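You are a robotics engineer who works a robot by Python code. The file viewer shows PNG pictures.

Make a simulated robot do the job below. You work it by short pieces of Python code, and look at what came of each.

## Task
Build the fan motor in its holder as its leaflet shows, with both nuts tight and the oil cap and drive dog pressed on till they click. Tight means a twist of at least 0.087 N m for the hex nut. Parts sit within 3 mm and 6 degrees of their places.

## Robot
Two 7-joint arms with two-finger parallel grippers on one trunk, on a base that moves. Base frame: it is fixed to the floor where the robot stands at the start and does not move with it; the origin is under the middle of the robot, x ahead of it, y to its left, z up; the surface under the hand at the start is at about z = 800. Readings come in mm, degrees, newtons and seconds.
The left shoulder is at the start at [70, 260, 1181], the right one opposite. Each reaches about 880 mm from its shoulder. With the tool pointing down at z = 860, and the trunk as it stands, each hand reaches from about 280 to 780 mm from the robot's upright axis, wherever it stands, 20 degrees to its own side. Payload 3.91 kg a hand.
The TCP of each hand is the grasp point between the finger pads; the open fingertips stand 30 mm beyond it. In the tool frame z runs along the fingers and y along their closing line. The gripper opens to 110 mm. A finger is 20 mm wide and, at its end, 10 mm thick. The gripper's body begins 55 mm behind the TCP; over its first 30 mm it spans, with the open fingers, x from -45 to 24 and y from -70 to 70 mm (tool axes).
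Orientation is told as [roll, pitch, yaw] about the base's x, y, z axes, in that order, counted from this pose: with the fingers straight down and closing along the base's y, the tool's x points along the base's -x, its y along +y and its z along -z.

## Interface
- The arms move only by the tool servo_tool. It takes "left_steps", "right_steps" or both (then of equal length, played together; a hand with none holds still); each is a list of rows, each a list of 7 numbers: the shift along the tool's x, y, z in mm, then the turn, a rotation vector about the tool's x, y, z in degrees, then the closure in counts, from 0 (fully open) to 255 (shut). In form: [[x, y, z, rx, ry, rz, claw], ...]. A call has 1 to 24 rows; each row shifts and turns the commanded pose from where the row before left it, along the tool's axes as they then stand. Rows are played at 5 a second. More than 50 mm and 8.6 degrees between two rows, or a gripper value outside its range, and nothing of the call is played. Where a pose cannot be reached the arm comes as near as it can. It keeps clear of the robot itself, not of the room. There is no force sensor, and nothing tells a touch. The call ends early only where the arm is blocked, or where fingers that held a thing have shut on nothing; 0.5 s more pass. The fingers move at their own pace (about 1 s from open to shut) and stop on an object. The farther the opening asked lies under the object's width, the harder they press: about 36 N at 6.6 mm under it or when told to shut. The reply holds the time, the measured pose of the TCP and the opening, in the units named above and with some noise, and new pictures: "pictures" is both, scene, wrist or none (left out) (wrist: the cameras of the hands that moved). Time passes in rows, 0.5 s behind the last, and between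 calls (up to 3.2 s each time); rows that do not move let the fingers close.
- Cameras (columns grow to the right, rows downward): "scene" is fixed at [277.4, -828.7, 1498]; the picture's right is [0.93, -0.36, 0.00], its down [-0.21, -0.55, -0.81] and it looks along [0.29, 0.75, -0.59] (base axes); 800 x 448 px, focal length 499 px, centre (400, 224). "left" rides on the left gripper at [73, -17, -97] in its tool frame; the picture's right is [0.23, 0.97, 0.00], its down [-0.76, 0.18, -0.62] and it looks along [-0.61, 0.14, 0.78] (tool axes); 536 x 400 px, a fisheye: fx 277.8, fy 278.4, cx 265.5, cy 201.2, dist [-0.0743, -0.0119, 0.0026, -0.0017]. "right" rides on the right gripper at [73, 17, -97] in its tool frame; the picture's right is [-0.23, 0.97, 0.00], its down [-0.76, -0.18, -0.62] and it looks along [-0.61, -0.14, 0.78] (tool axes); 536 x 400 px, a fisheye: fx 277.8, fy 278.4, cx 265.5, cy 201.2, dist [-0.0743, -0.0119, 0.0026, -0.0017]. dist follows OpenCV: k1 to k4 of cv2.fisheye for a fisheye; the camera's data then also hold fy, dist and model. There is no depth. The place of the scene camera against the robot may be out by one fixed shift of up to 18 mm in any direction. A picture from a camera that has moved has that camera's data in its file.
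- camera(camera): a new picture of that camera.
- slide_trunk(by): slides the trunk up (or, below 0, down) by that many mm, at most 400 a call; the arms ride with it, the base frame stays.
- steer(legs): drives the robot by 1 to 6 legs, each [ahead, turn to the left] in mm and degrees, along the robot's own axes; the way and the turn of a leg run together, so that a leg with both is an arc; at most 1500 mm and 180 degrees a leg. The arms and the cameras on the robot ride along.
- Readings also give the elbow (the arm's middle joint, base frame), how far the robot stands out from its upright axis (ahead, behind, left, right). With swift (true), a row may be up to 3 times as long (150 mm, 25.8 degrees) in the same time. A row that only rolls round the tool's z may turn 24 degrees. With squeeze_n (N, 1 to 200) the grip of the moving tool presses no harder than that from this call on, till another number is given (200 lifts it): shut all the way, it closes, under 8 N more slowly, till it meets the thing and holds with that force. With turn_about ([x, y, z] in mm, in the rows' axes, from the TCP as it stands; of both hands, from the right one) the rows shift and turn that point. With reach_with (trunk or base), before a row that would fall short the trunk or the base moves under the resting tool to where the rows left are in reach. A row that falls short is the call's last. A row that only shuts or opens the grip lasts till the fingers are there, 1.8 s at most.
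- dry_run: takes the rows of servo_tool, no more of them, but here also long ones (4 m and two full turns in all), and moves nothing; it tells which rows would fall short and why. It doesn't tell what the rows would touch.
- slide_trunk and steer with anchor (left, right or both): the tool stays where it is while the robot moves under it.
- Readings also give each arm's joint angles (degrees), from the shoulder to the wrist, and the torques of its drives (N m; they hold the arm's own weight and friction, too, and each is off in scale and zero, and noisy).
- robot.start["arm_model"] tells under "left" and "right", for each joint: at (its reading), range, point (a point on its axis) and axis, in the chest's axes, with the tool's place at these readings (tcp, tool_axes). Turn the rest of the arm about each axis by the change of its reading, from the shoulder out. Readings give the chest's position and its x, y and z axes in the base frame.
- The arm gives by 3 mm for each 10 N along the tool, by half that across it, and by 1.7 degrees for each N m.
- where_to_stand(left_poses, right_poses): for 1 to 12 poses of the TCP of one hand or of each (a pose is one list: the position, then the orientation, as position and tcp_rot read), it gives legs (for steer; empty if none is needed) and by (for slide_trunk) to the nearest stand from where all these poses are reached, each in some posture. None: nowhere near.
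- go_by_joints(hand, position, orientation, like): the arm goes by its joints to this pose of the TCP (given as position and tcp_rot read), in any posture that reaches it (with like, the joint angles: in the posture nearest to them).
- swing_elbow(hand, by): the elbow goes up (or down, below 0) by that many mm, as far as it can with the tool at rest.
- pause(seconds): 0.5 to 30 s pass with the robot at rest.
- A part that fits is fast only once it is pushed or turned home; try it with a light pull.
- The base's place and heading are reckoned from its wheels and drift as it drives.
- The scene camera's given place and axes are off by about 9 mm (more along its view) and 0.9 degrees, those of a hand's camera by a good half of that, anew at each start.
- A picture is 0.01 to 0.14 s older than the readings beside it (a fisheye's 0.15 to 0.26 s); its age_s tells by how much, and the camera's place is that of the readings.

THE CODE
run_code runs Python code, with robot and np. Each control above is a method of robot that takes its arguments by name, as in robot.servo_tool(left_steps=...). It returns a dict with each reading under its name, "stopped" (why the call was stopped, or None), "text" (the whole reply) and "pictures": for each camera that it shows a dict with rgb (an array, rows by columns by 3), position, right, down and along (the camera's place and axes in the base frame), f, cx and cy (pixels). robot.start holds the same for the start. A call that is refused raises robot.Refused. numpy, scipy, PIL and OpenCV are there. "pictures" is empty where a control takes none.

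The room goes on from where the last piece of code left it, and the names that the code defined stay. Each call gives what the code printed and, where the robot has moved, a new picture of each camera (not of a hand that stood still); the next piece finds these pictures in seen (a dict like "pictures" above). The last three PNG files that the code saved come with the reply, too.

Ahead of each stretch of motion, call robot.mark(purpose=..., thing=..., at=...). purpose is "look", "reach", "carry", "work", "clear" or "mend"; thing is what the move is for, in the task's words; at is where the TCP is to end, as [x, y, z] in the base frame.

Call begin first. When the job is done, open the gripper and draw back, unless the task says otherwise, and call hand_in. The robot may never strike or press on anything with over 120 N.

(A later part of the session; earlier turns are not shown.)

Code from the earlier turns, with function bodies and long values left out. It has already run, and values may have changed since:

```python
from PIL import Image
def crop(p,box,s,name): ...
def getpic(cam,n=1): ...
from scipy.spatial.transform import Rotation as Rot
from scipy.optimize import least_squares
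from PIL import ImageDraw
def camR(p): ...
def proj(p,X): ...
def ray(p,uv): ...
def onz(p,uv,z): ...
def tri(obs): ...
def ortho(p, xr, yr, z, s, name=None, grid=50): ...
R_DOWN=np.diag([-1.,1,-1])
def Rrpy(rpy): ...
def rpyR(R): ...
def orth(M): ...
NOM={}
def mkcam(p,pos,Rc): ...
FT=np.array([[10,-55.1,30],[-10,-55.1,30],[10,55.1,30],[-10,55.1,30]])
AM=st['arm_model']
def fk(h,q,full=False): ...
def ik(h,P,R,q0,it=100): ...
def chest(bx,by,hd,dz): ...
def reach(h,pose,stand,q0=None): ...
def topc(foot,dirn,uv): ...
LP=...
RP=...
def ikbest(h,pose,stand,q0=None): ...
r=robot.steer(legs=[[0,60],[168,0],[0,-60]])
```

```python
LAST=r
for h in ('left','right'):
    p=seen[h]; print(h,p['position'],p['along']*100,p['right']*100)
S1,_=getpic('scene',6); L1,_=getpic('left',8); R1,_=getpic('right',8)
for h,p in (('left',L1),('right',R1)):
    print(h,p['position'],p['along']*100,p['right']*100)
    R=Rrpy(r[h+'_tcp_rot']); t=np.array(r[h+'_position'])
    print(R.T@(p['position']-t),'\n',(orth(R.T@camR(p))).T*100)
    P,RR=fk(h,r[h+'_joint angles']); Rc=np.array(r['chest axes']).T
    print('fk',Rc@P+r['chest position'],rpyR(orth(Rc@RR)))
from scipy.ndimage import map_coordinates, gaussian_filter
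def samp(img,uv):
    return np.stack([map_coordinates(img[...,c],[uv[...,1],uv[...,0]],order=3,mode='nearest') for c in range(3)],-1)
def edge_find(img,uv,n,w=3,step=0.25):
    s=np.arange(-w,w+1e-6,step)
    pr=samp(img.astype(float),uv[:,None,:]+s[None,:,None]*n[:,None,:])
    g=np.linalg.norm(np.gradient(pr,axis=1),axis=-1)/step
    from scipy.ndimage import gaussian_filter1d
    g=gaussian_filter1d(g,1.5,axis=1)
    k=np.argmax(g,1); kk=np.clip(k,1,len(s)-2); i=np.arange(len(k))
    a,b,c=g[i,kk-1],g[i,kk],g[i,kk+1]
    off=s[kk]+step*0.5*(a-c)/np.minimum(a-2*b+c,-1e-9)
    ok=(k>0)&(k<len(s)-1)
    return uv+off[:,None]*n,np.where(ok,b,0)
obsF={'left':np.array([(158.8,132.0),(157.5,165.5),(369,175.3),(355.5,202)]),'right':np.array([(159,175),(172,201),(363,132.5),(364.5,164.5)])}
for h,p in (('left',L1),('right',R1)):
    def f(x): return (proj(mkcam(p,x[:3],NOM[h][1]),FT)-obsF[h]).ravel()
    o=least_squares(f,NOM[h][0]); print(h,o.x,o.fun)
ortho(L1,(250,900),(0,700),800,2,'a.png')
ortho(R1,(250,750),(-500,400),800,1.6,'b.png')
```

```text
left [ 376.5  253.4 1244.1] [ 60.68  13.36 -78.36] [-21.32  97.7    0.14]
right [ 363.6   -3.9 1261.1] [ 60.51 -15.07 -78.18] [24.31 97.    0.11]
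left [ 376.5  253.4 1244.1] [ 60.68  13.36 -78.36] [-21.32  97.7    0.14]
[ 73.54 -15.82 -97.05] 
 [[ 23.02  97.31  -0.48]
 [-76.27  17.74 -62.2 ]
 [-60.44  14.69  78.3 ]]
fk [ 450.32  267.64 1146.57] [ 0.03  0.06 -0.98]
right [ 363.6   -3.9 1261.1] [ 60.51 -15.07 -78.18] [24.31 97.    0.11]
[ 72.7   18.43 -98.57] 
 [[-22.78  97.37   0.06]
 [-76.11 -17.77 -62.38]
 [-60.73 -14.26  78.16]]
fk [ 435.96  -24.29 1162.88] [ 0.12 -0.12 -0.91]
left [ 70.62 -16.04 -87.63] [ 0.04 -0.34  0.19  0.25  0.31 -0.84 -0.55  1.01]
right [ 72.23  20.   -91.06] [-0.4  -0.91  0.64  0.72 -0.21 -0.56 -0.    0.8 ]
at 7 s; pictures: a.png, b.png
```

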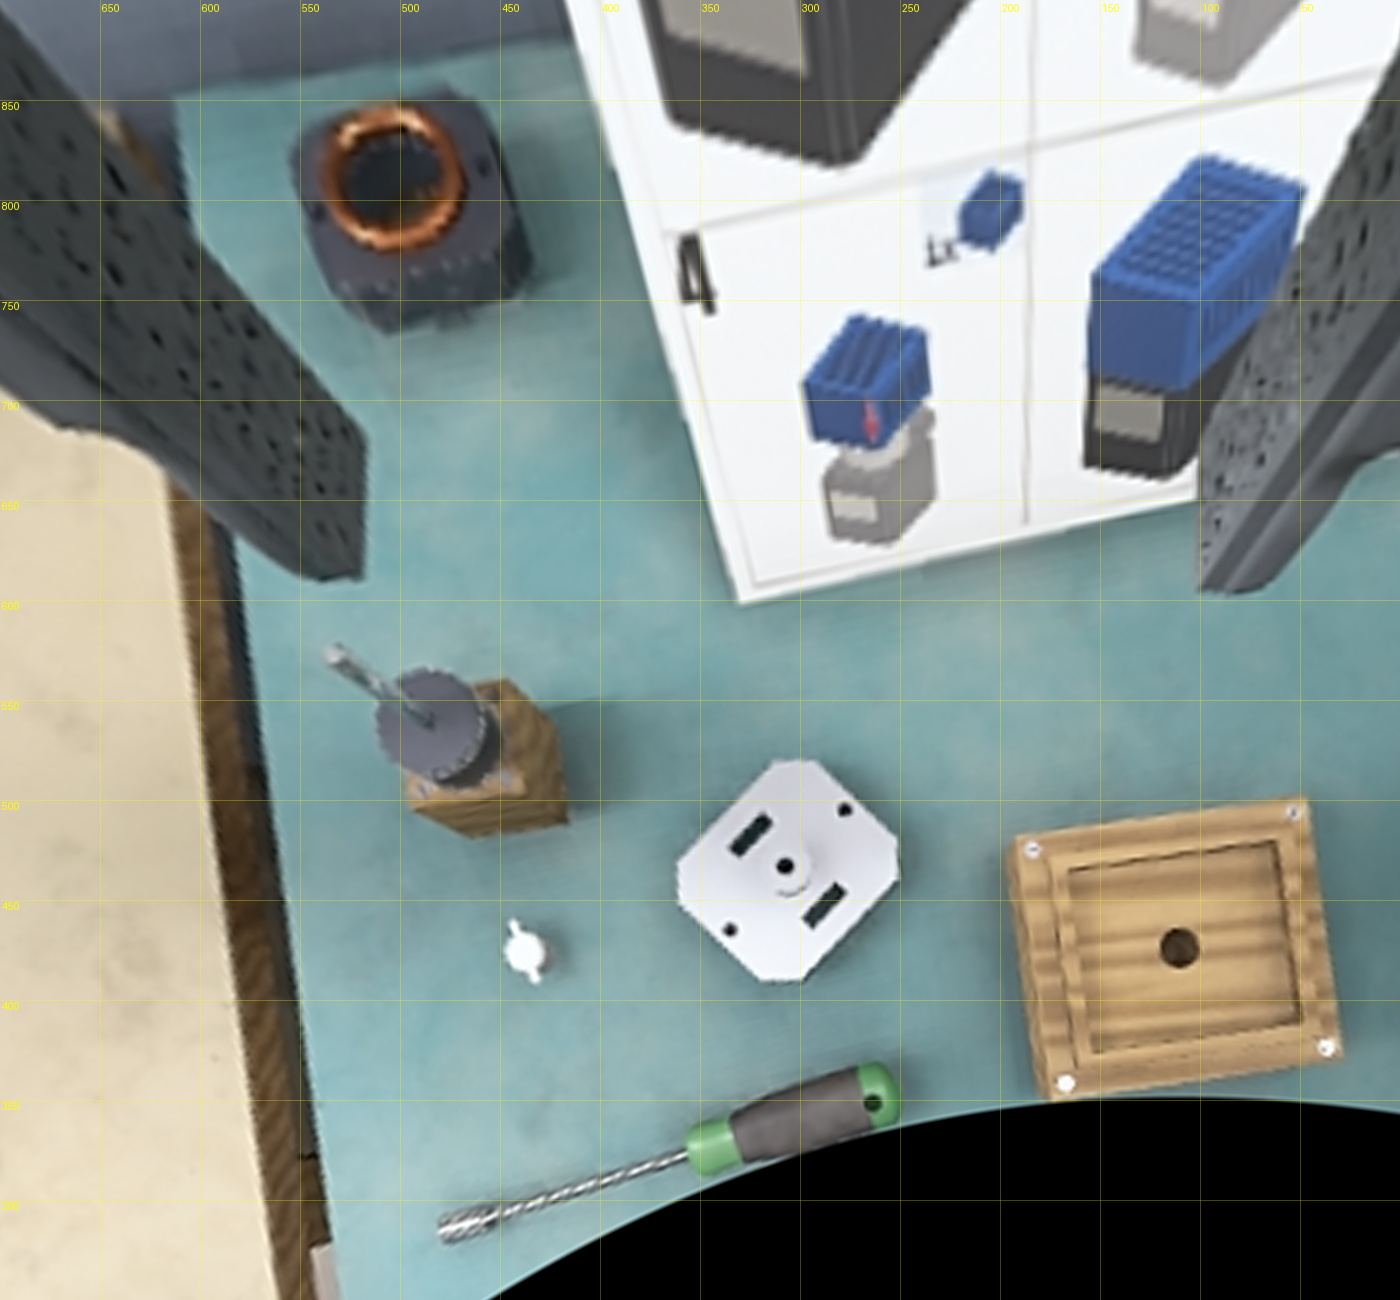

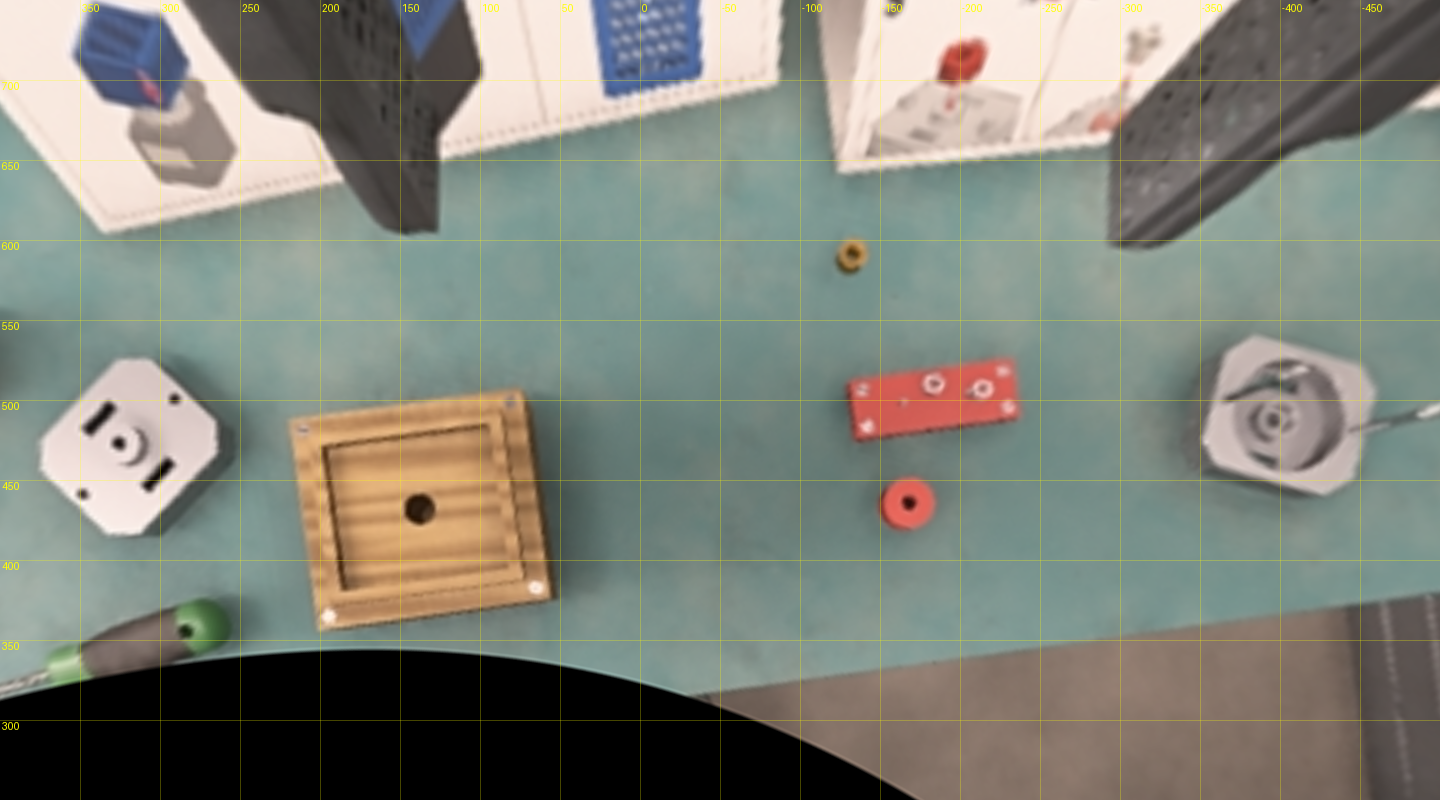

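```python
CMD={'left':np.array([450.1,267.9,1146.8,0,0,-0.95]),'right':np.array([436.2,-23.3,1163.2,0,0,-0.92])}
CLAW={'left':0.,'right':0.}
def cl(op): return float(np.clip(255*(1-op/110.),0,255))
WK=np.array([1,1,1,5.6,5.6,5.6])
def plan(h,wps,v=45,rad=40,acc=18,n=None):
    # wps: [x,y,z,yaw] or [x,y,z,r,p,yaw]; v: mm a row, one number or one a leg
    pts=[CMD[h].copy()]+[np.array([w[0],w[1],w[2],CMD[h][3],CMD[h][4],w[3]],float) if len(w)==4 else np.array(w,float) for w in wps]
    vs=[v]*len(wps) if np.isscalar(v) else list(v)
    rads=[rad]*len(wps) if np.isscalar(rad) else list(rad)
    def dist(a,b):
        d=(b-a)*WK; return np.maximum(np.linalg.norm(d[...,:3],axis=-1),np.linalg.norm(d[...,3:],axis=-1))
    D=[pts[0]];V=[vs[0]]
    for i in range(1,len(pts)):
        a=D[-1]
        if i<len(pts)-1:
            l1=max(dist(pts[i-1],pts[i]),1e-6); l2=max(dist(pts[i],pts[i+1]),1e-6); r1=min(rads[i-1],l1*.5); r2=min(rads[i-1],l2*.5)
            b=pts[i]+(pts[i-1]-pts[i])*r1/l1; c=pts[i]+(pts[i+1]-pts[i])*r2/l2
            for t in np.linspace(0,1,101)[1:]: D.append(a+(b-a)*t); V.append(vs[i-1])
            for t in np.linspace(0,1,41)[1:]: D.append((1-t)**2*b+2*t*(1-t)*pts[i]+t*t*c); V.append(vs[i-1]*(1-t)+vs[i]*t)
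        else:
            for t in np.linspace(0,1,101)[1:]: D.append(a+(pts[i]-a)*t); V.append(vs[i-1])
    D=np.array(D);V=np.array(V,float); ds=dist(D[:-1],D[1:])+1e-9
    V[0]=V[-1]=0
    for i in range(1,len(V)): V[i]=min(V[i],np.sqrt(V[i-1]**2+2*acc*ds[i-1]))
    for i in range(len(V)-2,-1,-1): V[i]=min(V[i],np.sqrt(V[i+1]**2+2*acc*ds[i]))
    T=np.r_[0,np.cumsum(2*ds/(V[1:]+V[:-1]))]
    N=max(int(np.ceil(T[-1])),1,n or 0)
    tt=np.linspace(0,T[-1],N+1)[1:]
    return np.stack([np.interp(tt,T,D[:,k]) for k in range(6)],1)
def rows_of(h,poses,claws):
    rows=[]; c=CMD[h]
    for p,k in zip(poses,claws):
        R=Rrpy(c[3:]); rows.append([float(x) for x in np.r_[R.T@(p[:3]-c[:3]),np.degrees(Rot.from_matrix(R.T@Rrpy(p[3:])).as_rotvec()),k]]); c=p
    return rows
LOG=[]
def fkb(h,r):
    P,RR=fk(h,r[h+'_joint angles']); Rc=orth(np.array(r['chest axes']).T)
    return Rc@P+r['chest position'],orth(Rc@RR)
def show(r,hs):
    for h in hs:
        P,RR=fkb(h,r)
        print(h,'cmd',CMD[h],'read',r[h+'_position'],r[h+'_tcp_rot'],'fk',P,'op',r[h+'_opening'],'\n   q',r[h+'_joint angles'],'tq',r[h+'_joint torques'])
    print('   t',r['clock'],'stopped',r['stopped'],'chest',r['chest position'],r['trunk travel left (down, up)'])
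def play(P,K,quiet=False,**kw):
    global LAST
    n=len(next(iter(P.values())))
    for s in range(0,n,24):
        a={h+'_steps':rows_of(h,P[h][s:s+24],K[h][s:s+24]) for h in P}
        r=robot.servo_tool(**a,**kw); LAST=r
        for h in P: CMD[h]=np.array(P[h][s:s+24][-1],float); CLAW[h]=K[h][s:s+24][-1]
        LOG.append(({h:CMD[h].copy() for h in CMD},{k:v for k,v in r.items() if k!='pictures'}))
        if r['stopped']: print('STOPPED',r['text']); raise RuntimeError('stopped')
    if not quiet: show(r,P.keys())
    return r
def go(left=None,right=None,lop=None,rop=None,v=45,rad=40,acc=18,opat=0.0,dry=False,**kw):
    W={h:w for h,w in (('left',left),('right',right)) if w is not None}; O={'left':lop,'right':rop}
    g=lambda x,h: x[h] if isinstance(x,dict) else x
    n=max(len(plan(h,W[h],g(v,h),g(rad,h),acc)) for h in W)
    P={h:plan(h,W[h],g(v,h),g(rad,h),acc,n) for h in W}
    K={h:[CLAW[h] if (O[h] is None or i<g(opat,h)*n) else cl(O[h]) for i in range(n)] for h in W}
    if dry:
        st_=int(np.ceil(n/24)); idx=list(range(n-1,-1,-st_))[::-1]
        print(n,robot.dry_run(**{h+'_steps':rows_of(h,P[h][idx],[K[h][i] for i in idx]) for h in P})['text']); return P
    return play(P,K,**kw)
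def grip(h,op,**kw):
    return play({h:[CMD[h].copy()]},{h:[cl(op)]},**kw)
VIEWS={'left':[],'right':[]}
def view(h,n=8):
    p,_=getpic(h,n); p['cmd']=CMD[h].copy(); p['read']={k:v for k,v in LAST.items() if k!='pictures'}; p['hand']=h
    VIEWS[h].append(p); return p
view('left');view('right')
go(right=[[485,-388,945,-105]],left=[[540,440,1080,50]],dry=True)
robot.mark(purpose="reach",thing="rear end bell with the studs",at=[485,-388,840])
go(right=[[462,-205,1030,-50]],left=[[540,430,1080,45]])
view('left');pa=view('right')
go(right=[[485,-388,945,-105]])
pb=view('right')
crop(pa,(0,0,536,300),3,'a.png');crop(pb,(0,0,536,300),3,'b.png')
```

```text
16 every row is in reach
left cmd [ 540.  430. 1080.    0.    0.   45.] read [540.4, 428.7, 1080.4] [-0.3, 0.2, 45.1] fk [ 539.18  428.38 1080.56] op 110.3 
   q [134.9, 40.5, -122.0, 120.1, -72.6, 28.2, -149.5] tq [17.74, -6.1, 5.8, -4.65, -0.17, 0.01, 0.02]
right cmd [ 462. -205. 1030.    0.    0.  -50.] read [462.3, -205.1, 1029.4] [0.0, 0.1, -50.2] fk [ 461.38 -205.71 1029.38] op 110.0 
   q [133.9, 52.1, -123.5, 136.0, -73.6, 19.9, -141.7] tq [13.06, -7.35, 7.03, -1.13, 0.04, 0.02, -0.12]
   t 9.2 stopped None chest [84.8, 139.3, 1180.5] [-691.0, 249.0]
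right cmd [ 485. -388.  945.    0.    0. -105.] read [484.7, -389.0, 944.4] [0.0, -0.1, -105.1] fk [ 486.31 -388.8   944.63] op 110.0 
   q [128.5, 71.5, -134.8, 110.0, -78.9, 8.0, -131.2] tq [11.15, -10.46, 8.01, -0.22, -0.01, -0.01, -0.08]
   t 11.7 stopped None chest [86.7, 139.8, 1181.0] [-691.0, 249.0]
at 12 s; pictures: scene, right, left, a.png, b.png
```

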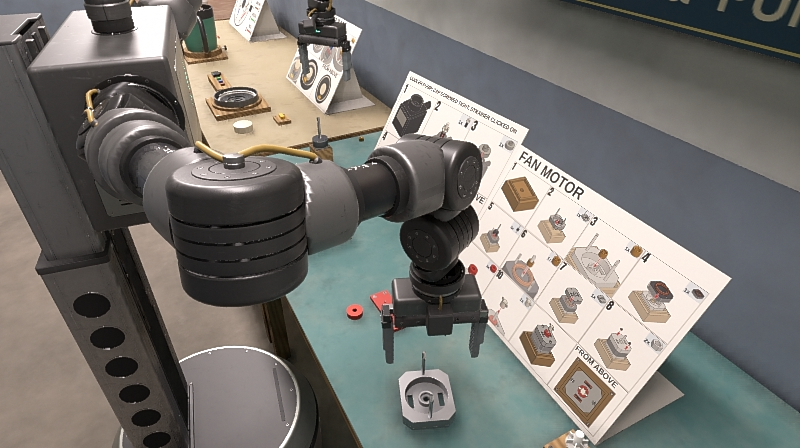

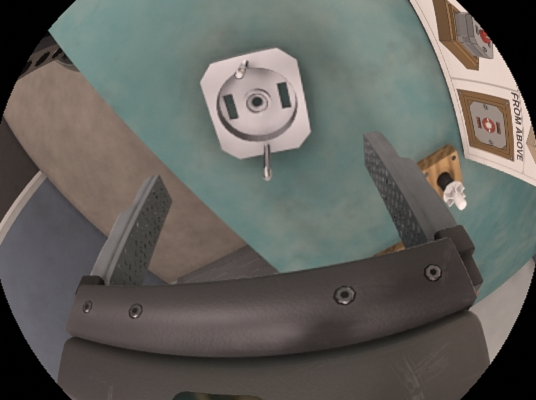

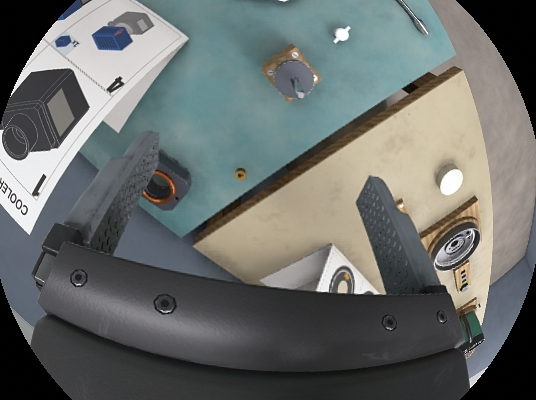

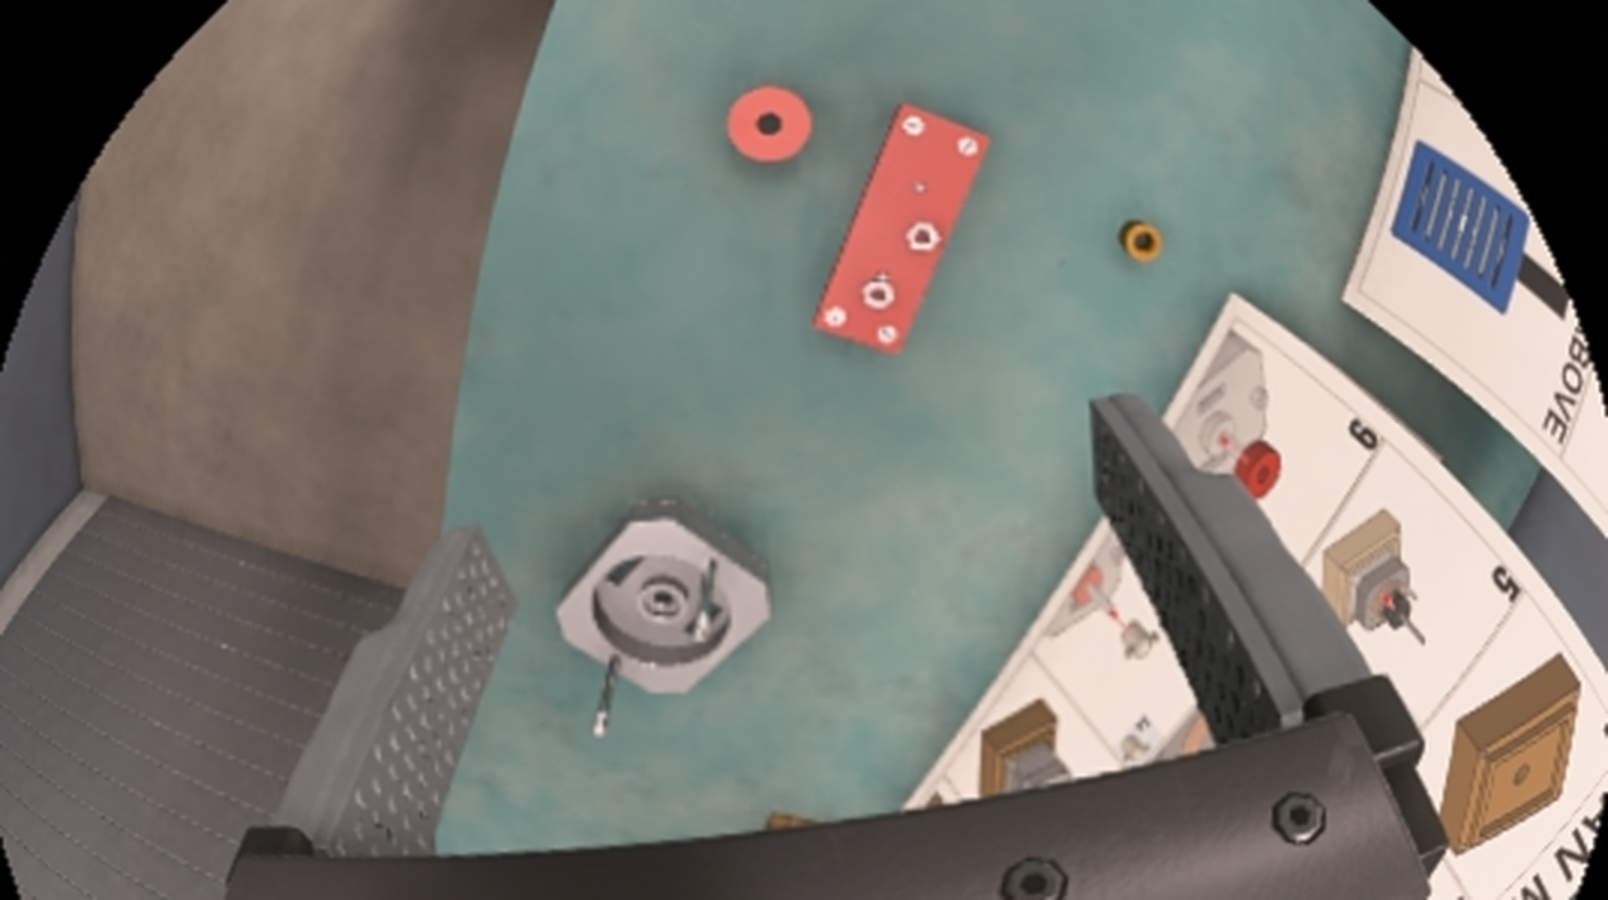

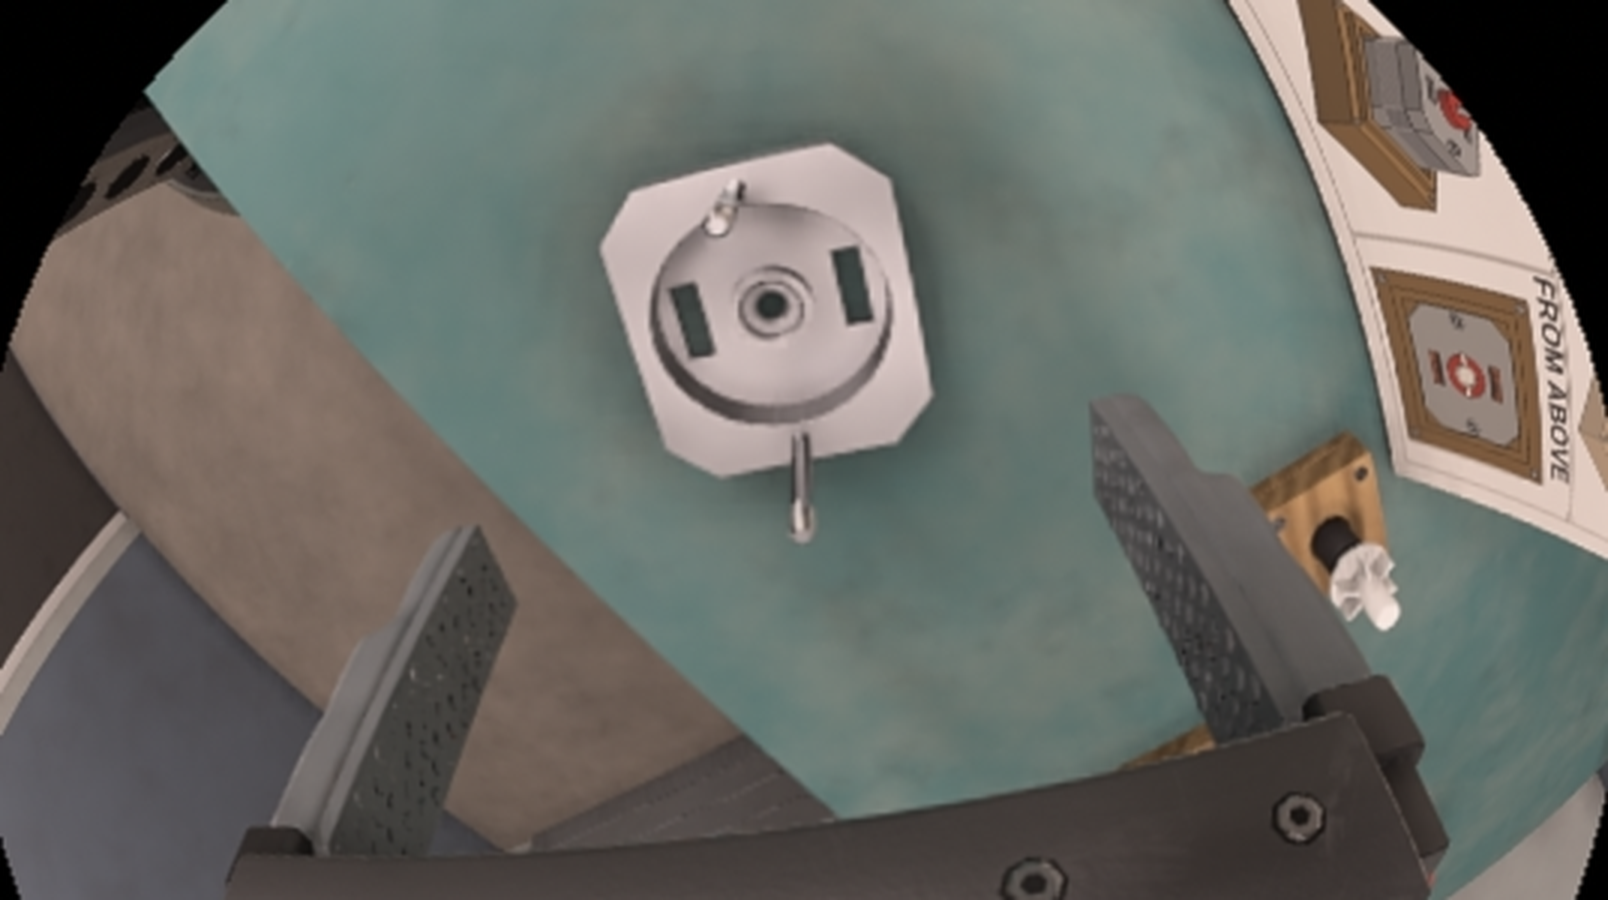

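```python
from scipy.ndimage import gaussian_filter1d, spline_filter
TH={}; PRI={}
def par(n,v,s=None):
    TH[n]=float(v); PRI[n]=(float(v),s if s else 30.)
def pars(pre,s=None,**kw):
    for k,v in kw.items(): par(pre+k,v,s)
class Trk(dict):
    def __init__(s,d): dict.__init__(s,d); s.used=set()
    def __getitem__(s,k): s.used.add(k); return dict.__getitem__(s,k)
RN={'left':orth(np.array([[22.75,97.38,-0.1],[-76.2,17.72,-62.3],[-60.65,14.25,78.2]]).T),'right':orth(np.array([[-22.75,97.38,0.1],[-76.2,-17.72,-62.3],[-60.65,-14.25,78.2]]).T)}
TN={'left':np.array([72.7,-17.3,-97.4]),'right':np.array([72.7,17.3,-97.4])}
for h in ('left','right'):
    pars(h+'.c',6,x=TN[h][0],y=TN[h][1],z=TN[h][2]+5); pars(h+'.r',0.6,x=0,y=0,z=0); par(h+'.f',0,0.002)
def est_pose(p,wc=1):
    h=p['hand']; r=p['read']; P,RR=fkb(h,r); Rc=orth(camR(p))@RN[h].T
    Ps=[np.array(r[h+'_position']),P,p['position']-Rc@TN[h]]+[p['cmd'][:3]]*wc
    Rs=[Rrpy(r[h+'_tcp_rot']),RR,Rc]+[Rrpy(p['cmd'][3:])]*wc
    return np.mean(Ps,0),orth(np.mean(Rs,0))
def reg(p,wc=1,s=0.35,sr=0.06):
    h=p['hand']; p['id']='%s%d'%(h[0].upper(),[i for i,q in enumerate(VIEWS[h]) if q is p][0]); p['P'],p['R']=est_pose(p,wc)
    pars(p['id']+'.d',s,x=0,y=0,z=0); pars(p['id']+'.r',sr,x=0,y=0,z=0); return p
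def rv(v):
    v=np.radians(v); a=np.linalg.norm(v); K=np.array([[0,-v[2],v[1]],[v[2],0,-v[0]],[-v[1],v[0],0]])
    return np.eye(3)+K*np.sinc(a/np.pi)+K@K*0.5*np.sinc(a/2/np.pi)**2
def v3(T,n): return np.array([T[n+'x'],T[n+'y'],T[n+'z']])
def toolpose(p,T=TH): return p['P']+v3(T,p['id']+'.d'),rv(v3(T,p['id']+'.r'))@p['R']
def cam(p,T=TH,frame='w'):
    h=p['hand']; t=v3(T,h+'.c'); R=rv(v3(T,h+'.r'))@RN[h]
    if frame=='w':
        P,RR=toolpose(p,T); t=P+RR@t; R=RR@R
    q=mkcam(p,t,R); k=1+T[h+'.f']; q['f']=p['f']*k; q['fy']=p['fy']*k
    return q
for h in VIEWS:
    for p in VIEWS[h]: reg(p)
_view=view
def view(h,n=8,wc=1): return reg(_view(h,n),wc)
# curves: each is (points, tangents)
def seg(a,b,n=8,t0=.12,t1=.88):
    a=np.array(a,float);b=np.array(b,float); t=np.linspace(t0,t1,n)[:,None]
    return np.c_[a+(b-a)*t,np.repeat([(b-a)/np.linalg.norm(b-a)],n,0)]
def poly(P,z,ns): return np.vstack([seg([*P[i],z],[*P[(i+1)%len(P)],z],ns[i%len(ns)],*( (.3,.7) if ns[i%len(ns)]<5 else (.1,.9))) for i in range(len(P))])
def octa(a,b,c,z,n=14): return poly([(a,-b+c),(a,b-c),(a-c,b),(-a+c,b),(-a,b-c),(-a,-b+c),(-a+c,-b),(a-c,-b)],z,[n,4])
def rect(a,b,z,n=14,x=0,y=0): return poly([(x+a,y-b),(x+a,y+b),(x-a,y+b),(x-a,y-b)],z,[n] if np.isscalar(n) else n)
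def circ(r,z,n=24,x=0,y=0,a0=0,a1=360):
    t=np.radians(a0+(a1-a0)*(np.arange(n)+.5)/n); return np.c_[x+r*np.cos(t),y+r*np.sin(t),np.full(n,z),-np.sin(t),np.cos(t),np.zeros(n)]
def sil(r,z0,z1,c,x=0,y=0,n=8):
    a=np.arctan2(c[1]-y,c[0]-x); d=np.arccos(min(r/np.hypot(c[1]-y,c[0]-x),1))
    return np.vstack([seg([x+r*np.cos(a+s*d),y+r*np.sin(a+s*d),z0],[x+r*np.cos(a+s*d),y+r*np.sin(a+s*d),z1],n) for s in (-1,1)])
def neararc(r,z,c,x=0,y=0,w=65,n=12,far=False):
    a=np.degrees(np.arctan2(c[1]-y,c[0]-x))+(180 if far else 0); return circ(r,z,n,x,y,a-w,a+w)
def opose(T,o):
    R=rv([0,0,T[o+'.a']]) if o+'.a' in T else np.eye(3)
    if o+'.tx' in T: R=rv([T[o+'.tx'],T[o+'.ty'],0])@R
    return v3(T,o+'.'),R
class Ob:
    # frame 't': the pose is in a frame that rides on the tool: x = -tool x, y = tool y, z up (as at yaw 0)
    def __init__(s,p,o,fn,frame='w',keep=None,sig=0.4,gmin=6): s.p,s.o,s.fn,s.frame,s.keep,s.sig,s.gmin=p,o,fn,frame,keep,sig,gmin; s.m=None
    def uv(s,T,tan=False):
        c=cam(s.p,T,s.frame)
        t,R=opose(T,s.o) if s.o else (np.zeros(3),np.eye(3))
        if s.frame=='t': t=R_DOWN@t; R=R_DOWN@R
        C=s.fn(T,R.T@(c['position']-t)); X=C[:,:3]@R.T+t; uv=proj(c,X)
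        if not tan: return uv
        d=proj(c,X+0.1*C[:,3:]@R.T)-uv; d/=np.linalg.norm(d,axis=1,keepdims=True)+1e-12
        return uv,np.c_[-d[:,1],d[:,0]]
    def find(s,w):
        uv,n=s.uv(TH,True); s.n=n; s.m,g=edge_find(s.p['rgb'],uv,n,w)
        ok=(g>s.gmin)&(np.hypot(uv[:,0]-267.5,uv[:,1]-200)<272)&(uv[:,1]>3)&(uv[:,0]>3)&(uv[:,0]<532)
        if s.keep is not None: ok&=s.keep(uv)
        s.ok=ok; T=Trk(TH); s.uv(T); s.used=sorted(T.used)
    def res(s,T): return (((s.uv(T)-s.m)*s.n).sum(1)/s.sig)[s.ok]
COV={}
def solve(obs,free=None,fix=(),it=4):
    names=sorted({k for o in obs for k in o.used if (free is None or any(k.startswith(f) for f in free)) and not any(k.startswith(f) for f in fix)}); ix={k:i for i,k in enumerate(names)}
    for _ in range(it):
        A=np.diag([1/PRI[k][1]**2 for k in names]); b=np.array([(PRI[k][0]-TH[k])/PRI[k][1]**2 for k in names])
        for o in obs:
            ks=[k for k in o.used if k in ix]; r0=o.res(TH)
            if not ks or not len(r0): continue
            J=[]
            for k in ks:
                e=1e-5 if k.endswith('.f') else 1e-3
                TH[k]+=e; J.append((o.res(TH)-r0)/e); TH[k]-=e
            J=np.array(J).T; w=1/(1+(r0/1.2)**2); ii=[ix[k] for k in ks]
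            A[np.ix_(ii,ii)]+=J.T@(J*w[:,None]); b[ii]-=J.T@(r0*w)
        d=np.linalg.solve(A,b)
        for k,x in zip(names,d): TH[k]+=x
    COV.update(zip(names,np.sqrt(np.diag(np.linalg.inv(A)))))
def fit(new,old=(),ws=(4,2.5,1.5),**kw):
    for w in ws:
        for o in new: o.find(w)
        solve(list(new)+list(old),**kw)
    print('rms',[(o.p['id'],o.o,int(o.ok.sum()),round(float(np.median(np.abs(o.res(TH)))*o.sig*1.48),2) if o.ok.any() else None) for o in new])
def pr(*pre):
    for f in pre: print(' '.join('%s=%.2f(%.2f)'%(k,TH[k]*(100 if k.endswith('.f') else 1),COV.get(k,-1)*(100 if k.endswith('.f') else 1)) for k in TH if k.startswith(f)))
def draw(obs,name,box=None,s=None,p=None,found=False):
    p=p or obs[0].p; obs=[o for o in obs if o.p is p]; U=[o.uv(TH) for o in obs]
    if box is None:
        a=np.vstack(U); box=(int(max(a[:,0].min()-15,0)),int(max(a[:,1].min()-15,0)),int(min(a[:,0].max()+15,536)),int(min(a[:,1].max()+15,400)))
    s=s or max(1,min(12,int(1100/max(box[2]-box[0],box[3]-box[1]))))
    im=Image.fromarray(p['rgb']).crop(box); im=im.resize((im.width*s,im.height*s),Image.BICUBIC); d=ImageDraw.Draw(im)
    cols=[(0,255,0),(255,0,255),(0,200,255),(255,255,0),(255,80,0)]
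    for j,(o,u) in enumerate(zip(obs,U)):
        for q in (u+0.5-np.array(box[:2]))*s: d.ellipse([q[0]-1.5,q[1]-1.5,q[0]+1.5,q[1]+1.5],fill=cols[j%5])
    if name: im.save(name)
    return im
par('fing.w',10,0.5); par('fing.tap',0,0.05)
def m_fing(op,L=40):
    def f(T,c):
        w=T['fing.w']; o=op/2 if not isinstance(op,str) else T[op]/2
        return np.vstack([seg([-w,s*o,-30],[w,s*o,-30],14) for s in (-1,1)]+[seg([k*w,s*o,-30],[k*(w+T['fing.tap']*L),s*o,-30+L],20,.05,.95) for s in (-1,1) for k in (1,-1)])
    return f
TH.update({'left.cx':70.6,'left.cy':-16,'left.cz':-87.6,'right.cx':72.2,'right.cy':20,'right.cz':-91})
FO=[Ob(p,None,m_fing(110.),'t',sig=0.5,gmin=5) for h in VIEWS for p in VIEWS[h]]
fit(FO,ws=(2,1.5),fix=('left.f','right.f')); pr('left','right','fing')
draw([FO[-1]],'a.png'); draw([FO[1]],'b.png')
RV=VIEWS['right']
for a,b in [((632,518),(630,190)),((668,518),(600,246)),((768,582),(832,142)),((560,612),(668,448)),((692,692),(933,395))]:
    print(tri([(cam(RV[1]),np.array(a)/3-.5),(cam(RV[2]),np.array(b)/3-.5)]))
ortho(cam(RV[2]),(410,560),(-465,-315),822,6,'c.png',20)
```

```text
rms [('L0', None, 87, 0.28), ('L1', None, 99, 0.26), ('R0', None, 96, 0.22), ('R1', None, 98, 0.21), ('R2', None, 105, 0.16)]
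left.cx=70.76(0.36) left.cy=-14.90(0.49) left.cz=-87.82(0.27) left.rx=0.29(0.13) left.ry=0.07(0.20) left.rz=0.33(0.15) left.f=0.00(-100.00)
right.cx=71.19(0.29) right.cy=20.38(0.40) right.cz=-91.49(0.23) right.rx=0.12(0.10) right.ry=0.24(0.16) right.rz=-0.01(0.12) right.f=0.00(-100.00)
fing.w=9.64(0.05) fing.tap=0.00(0.00)
(array([ 459.38, -337.85,  815.05]), [array([ 6.4, -0.9]), array([-5.8,  8.6])])
(array([ 460.3 , -338.2 ,  821.04]), [array([-5.7,  2. ]), array([ 3.8, -8.9])])
(array([ 520.71, -348.53,  814.24]), [array([-0.4,  0. ]), array([ 0.4, -0.5])])
(array([ 437.14, -405.08,  820.99]), [array([-0.3,  0.2]), array([ 0.2, -0.6])])
(array([ 513.39, -425.37,  820.41]), [array([-1.1,  0.3]), array([ 0.9, -1.7])])
at 12 s; pictures: a.png, b.png, c.png
```

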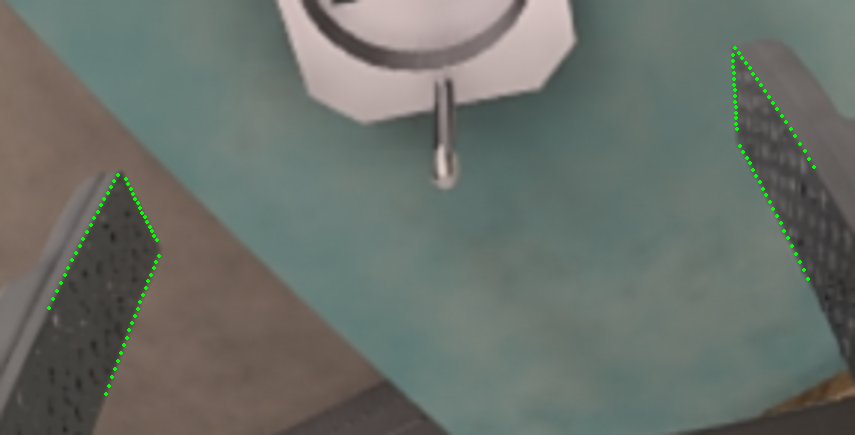

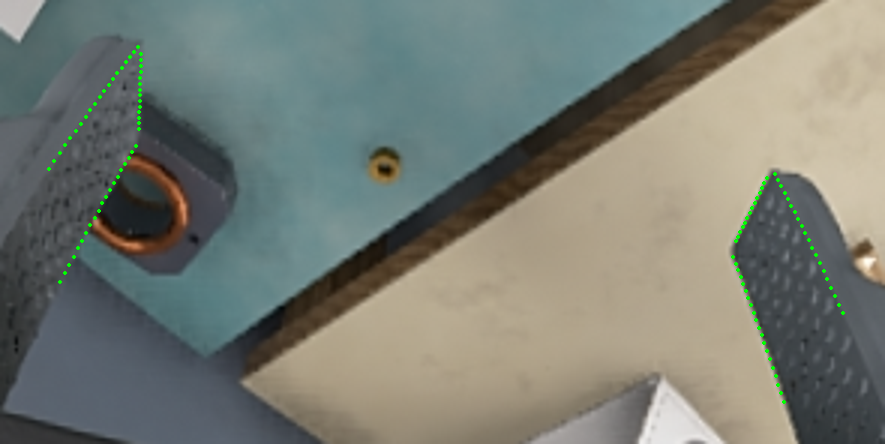

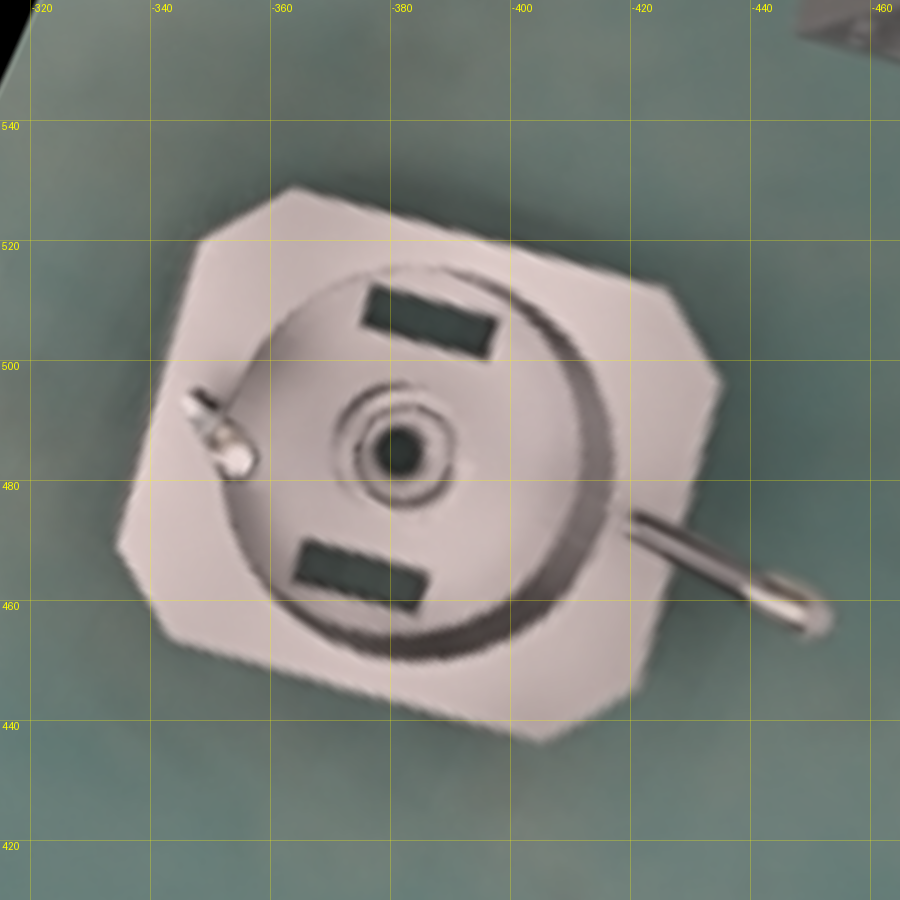

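```python
LV=VIEWS['left']
pars('rb.',x=482.5,y=-384.8,z=820,a=74.6); pars('B.',5,a=45.3,b=40.2,c=13,r=33.2,s=38)
def m_rb(T,c): return np.vstack([octa(T['B.a'],T['B.b'],T['B.c'],0),neararc(T['B.r'],0,c,far=True,w=70,n=20)])
def init_on(o,obs):
    X,e=tri([(cam(p),np.array(uv,float)) for p,uv in obs]); print(o,X,e); pars(o+'.',x=X[0],y=X[1],z=X[2])
init_on('cap',[(RV[0],(184,85)),(RV[1],(256,41))]); pars('C.',5,r=16,ri=4.5)
def m_cap(T,c): return np.vstack([neararc(T['C.r'],0,c,far=True,w=95,n=20),circ(T['C.ri'],0,12)])
ortho(cam(RV[1]),(400,620),(-260,-100),805,5,'a.png',20)
im1=ortho(cam(RV[0]),(340,510),(40,220),840,4,None,20); im2=ortho(cam(LV[0]),(340,510),(40,220),840,4,None,20)
def side(ims,name):
    W=sum(i.width for i in ims);H=max(i.height for i in ims); o=Image.new('RGB',(W,H)); x=0
    for i in ims: o.paste(i,(x,0)); x+=i.width
    o.save(name)
side([im1,im2],'b.png')
O1=[Ob(p,'rb',m_rb) for p in RV]+[Ob(p,'cap',m_cap) for p in RV[:2]]
fit(O1,FO); pr('right','rb','B.','cap','C.','R0','R1','R2')
side([draw([o],None,s=5) for o in O1[:3]],'c.png')
```

```text
Traceback (most recent call last):
  File "code13", line 3, in <module>
    pars('rb.',x=482.5,y=-384.8,z=820,a=74.6); pars('B.',5,a=45.3,b=40.2,c=13,r=33.2,s=38)
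                                               ~~~~^^^^^^^^^^^^^^^^^^^^^^^^^^^^^^^^^^^^^^^
TypeError: pars() got multiple values for argument 's'
at 12 s; pictures: none, as the robot has not moved
```

```python
pars('rb.',x=482.5,y=-384.8,z=820,a=74.6); pars('B.',5,a=45.3,b=40.2,c=13,r=33.2,st=38)
def m_rb(T,c): return np.vstack([octa(T['B.a'],T['B.b'],T['B.c'],0),neararc(T['B.r'],0,c,far=True,w=70,n=20)])
def init_on(o,obs):
    X,e=tri([(cam(p),np.array(uv,float)) for p,uv in obs]); print(o,X,e); pars(o+'.',x=X[0],y=X[1],z=X[2])
init_on('cap',[(RV[0],(184,85)),(RV[1],(256,41))]); pars('C.',5,r=16,ri=4.5)
def m_cap(T,c): return np.vstack([neararc(T['C.r'],0,c,far=True,w=95,n=20),circ(T['C.ri'],0,12)])
ortho(cam(RV[1]),(400,620),(-260,-100),805,5,'a.png',20)
im1=ortho(cam(RV[0]),(340,510),(40,220),840,4,None,20); im2=ortho(cam(LV[0]),(340,510),(40,220),840,4,None,20)
def side(ims,name):
    W=sum(i.width for i in ims);H=max(i.height for i in ims); o=Image.new('RGB',(W,H)); x=0
    for i in ims: o.paste(i,(x,0)); x+=i.width
    o.save(name)
side([im1,im2],'b.png')
O1=[Ob(p,'rb',m_rb) for p in RV]+[Ob(p,'cap',m_cap) for p in RV[:2]]
fit(O1,FO); pr('right','rb','B.','cap','C.','R0','R1','R2')
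side([draw([o],None,s=5) for o in O1[:3]],'c.png')
```

```text
cap [ 433.19 -163.83  802.7 ] [array([-0.4, -0.4]), array([ 0.9, -0.1])]
rms [('R0', 'rb', 89, 0.19), ('R1', 'rb', 91, 0.16), ('R2', 'rb', 91, 0.16), ('R0', 'cap', 32, 0.13), ('R1', 'cap', 32, 0.13)]
right.cx=70.69(0.16) right.cy=20.63(0.27) right.cz=-91.74(0.26) right.rx=0.17(0.06) right.ry=0.48(0.09) right.rz=0.08(0.09) right.f=-0.02(0.16)
rb.x=481.71(0.35) rb.y=-385.90(0.50) rb.z=815.89(0.70) rb.a=74.81(0.18)
B.a=46.26(0.14) B.b=40.21(0.12) B.c=13.12(0.14) B.r=33.49(0.13) B.st=38.00(-1.00)
cap.x=431.52(0.38) cap.y=-163.15(0.45) cap.z=805.78(1.16)
C.r=15.35(0.14) C.ri=4.39(0.12)
R0.dx=-0.12(0.32) R0.dy=-0.14(0.33) R0.dz=-0.03(0.34) R0.rx=-0.01(0.05) R0.ry=0.03(0.05) R0.rz=-0.02(0.05)
R1.dx=-0.06(0.28) R1.dy=0.13(0.30) R1.dz=0.03(0.32) R1.rx=0.01(0.05) R1.ry=-0.01(0.05) R1.rz=-0.02(0.05)
R2.dx=0.18(0.32) R2.dy=0.01(0.34) R2.dz=-0.01(0.33) R2.rx=-0.00(0.06) R2.ry=-0.01(0.06) R2.rz=0.01(0.06)
at 12 s; pictures: a.png, b.png, c.png
```

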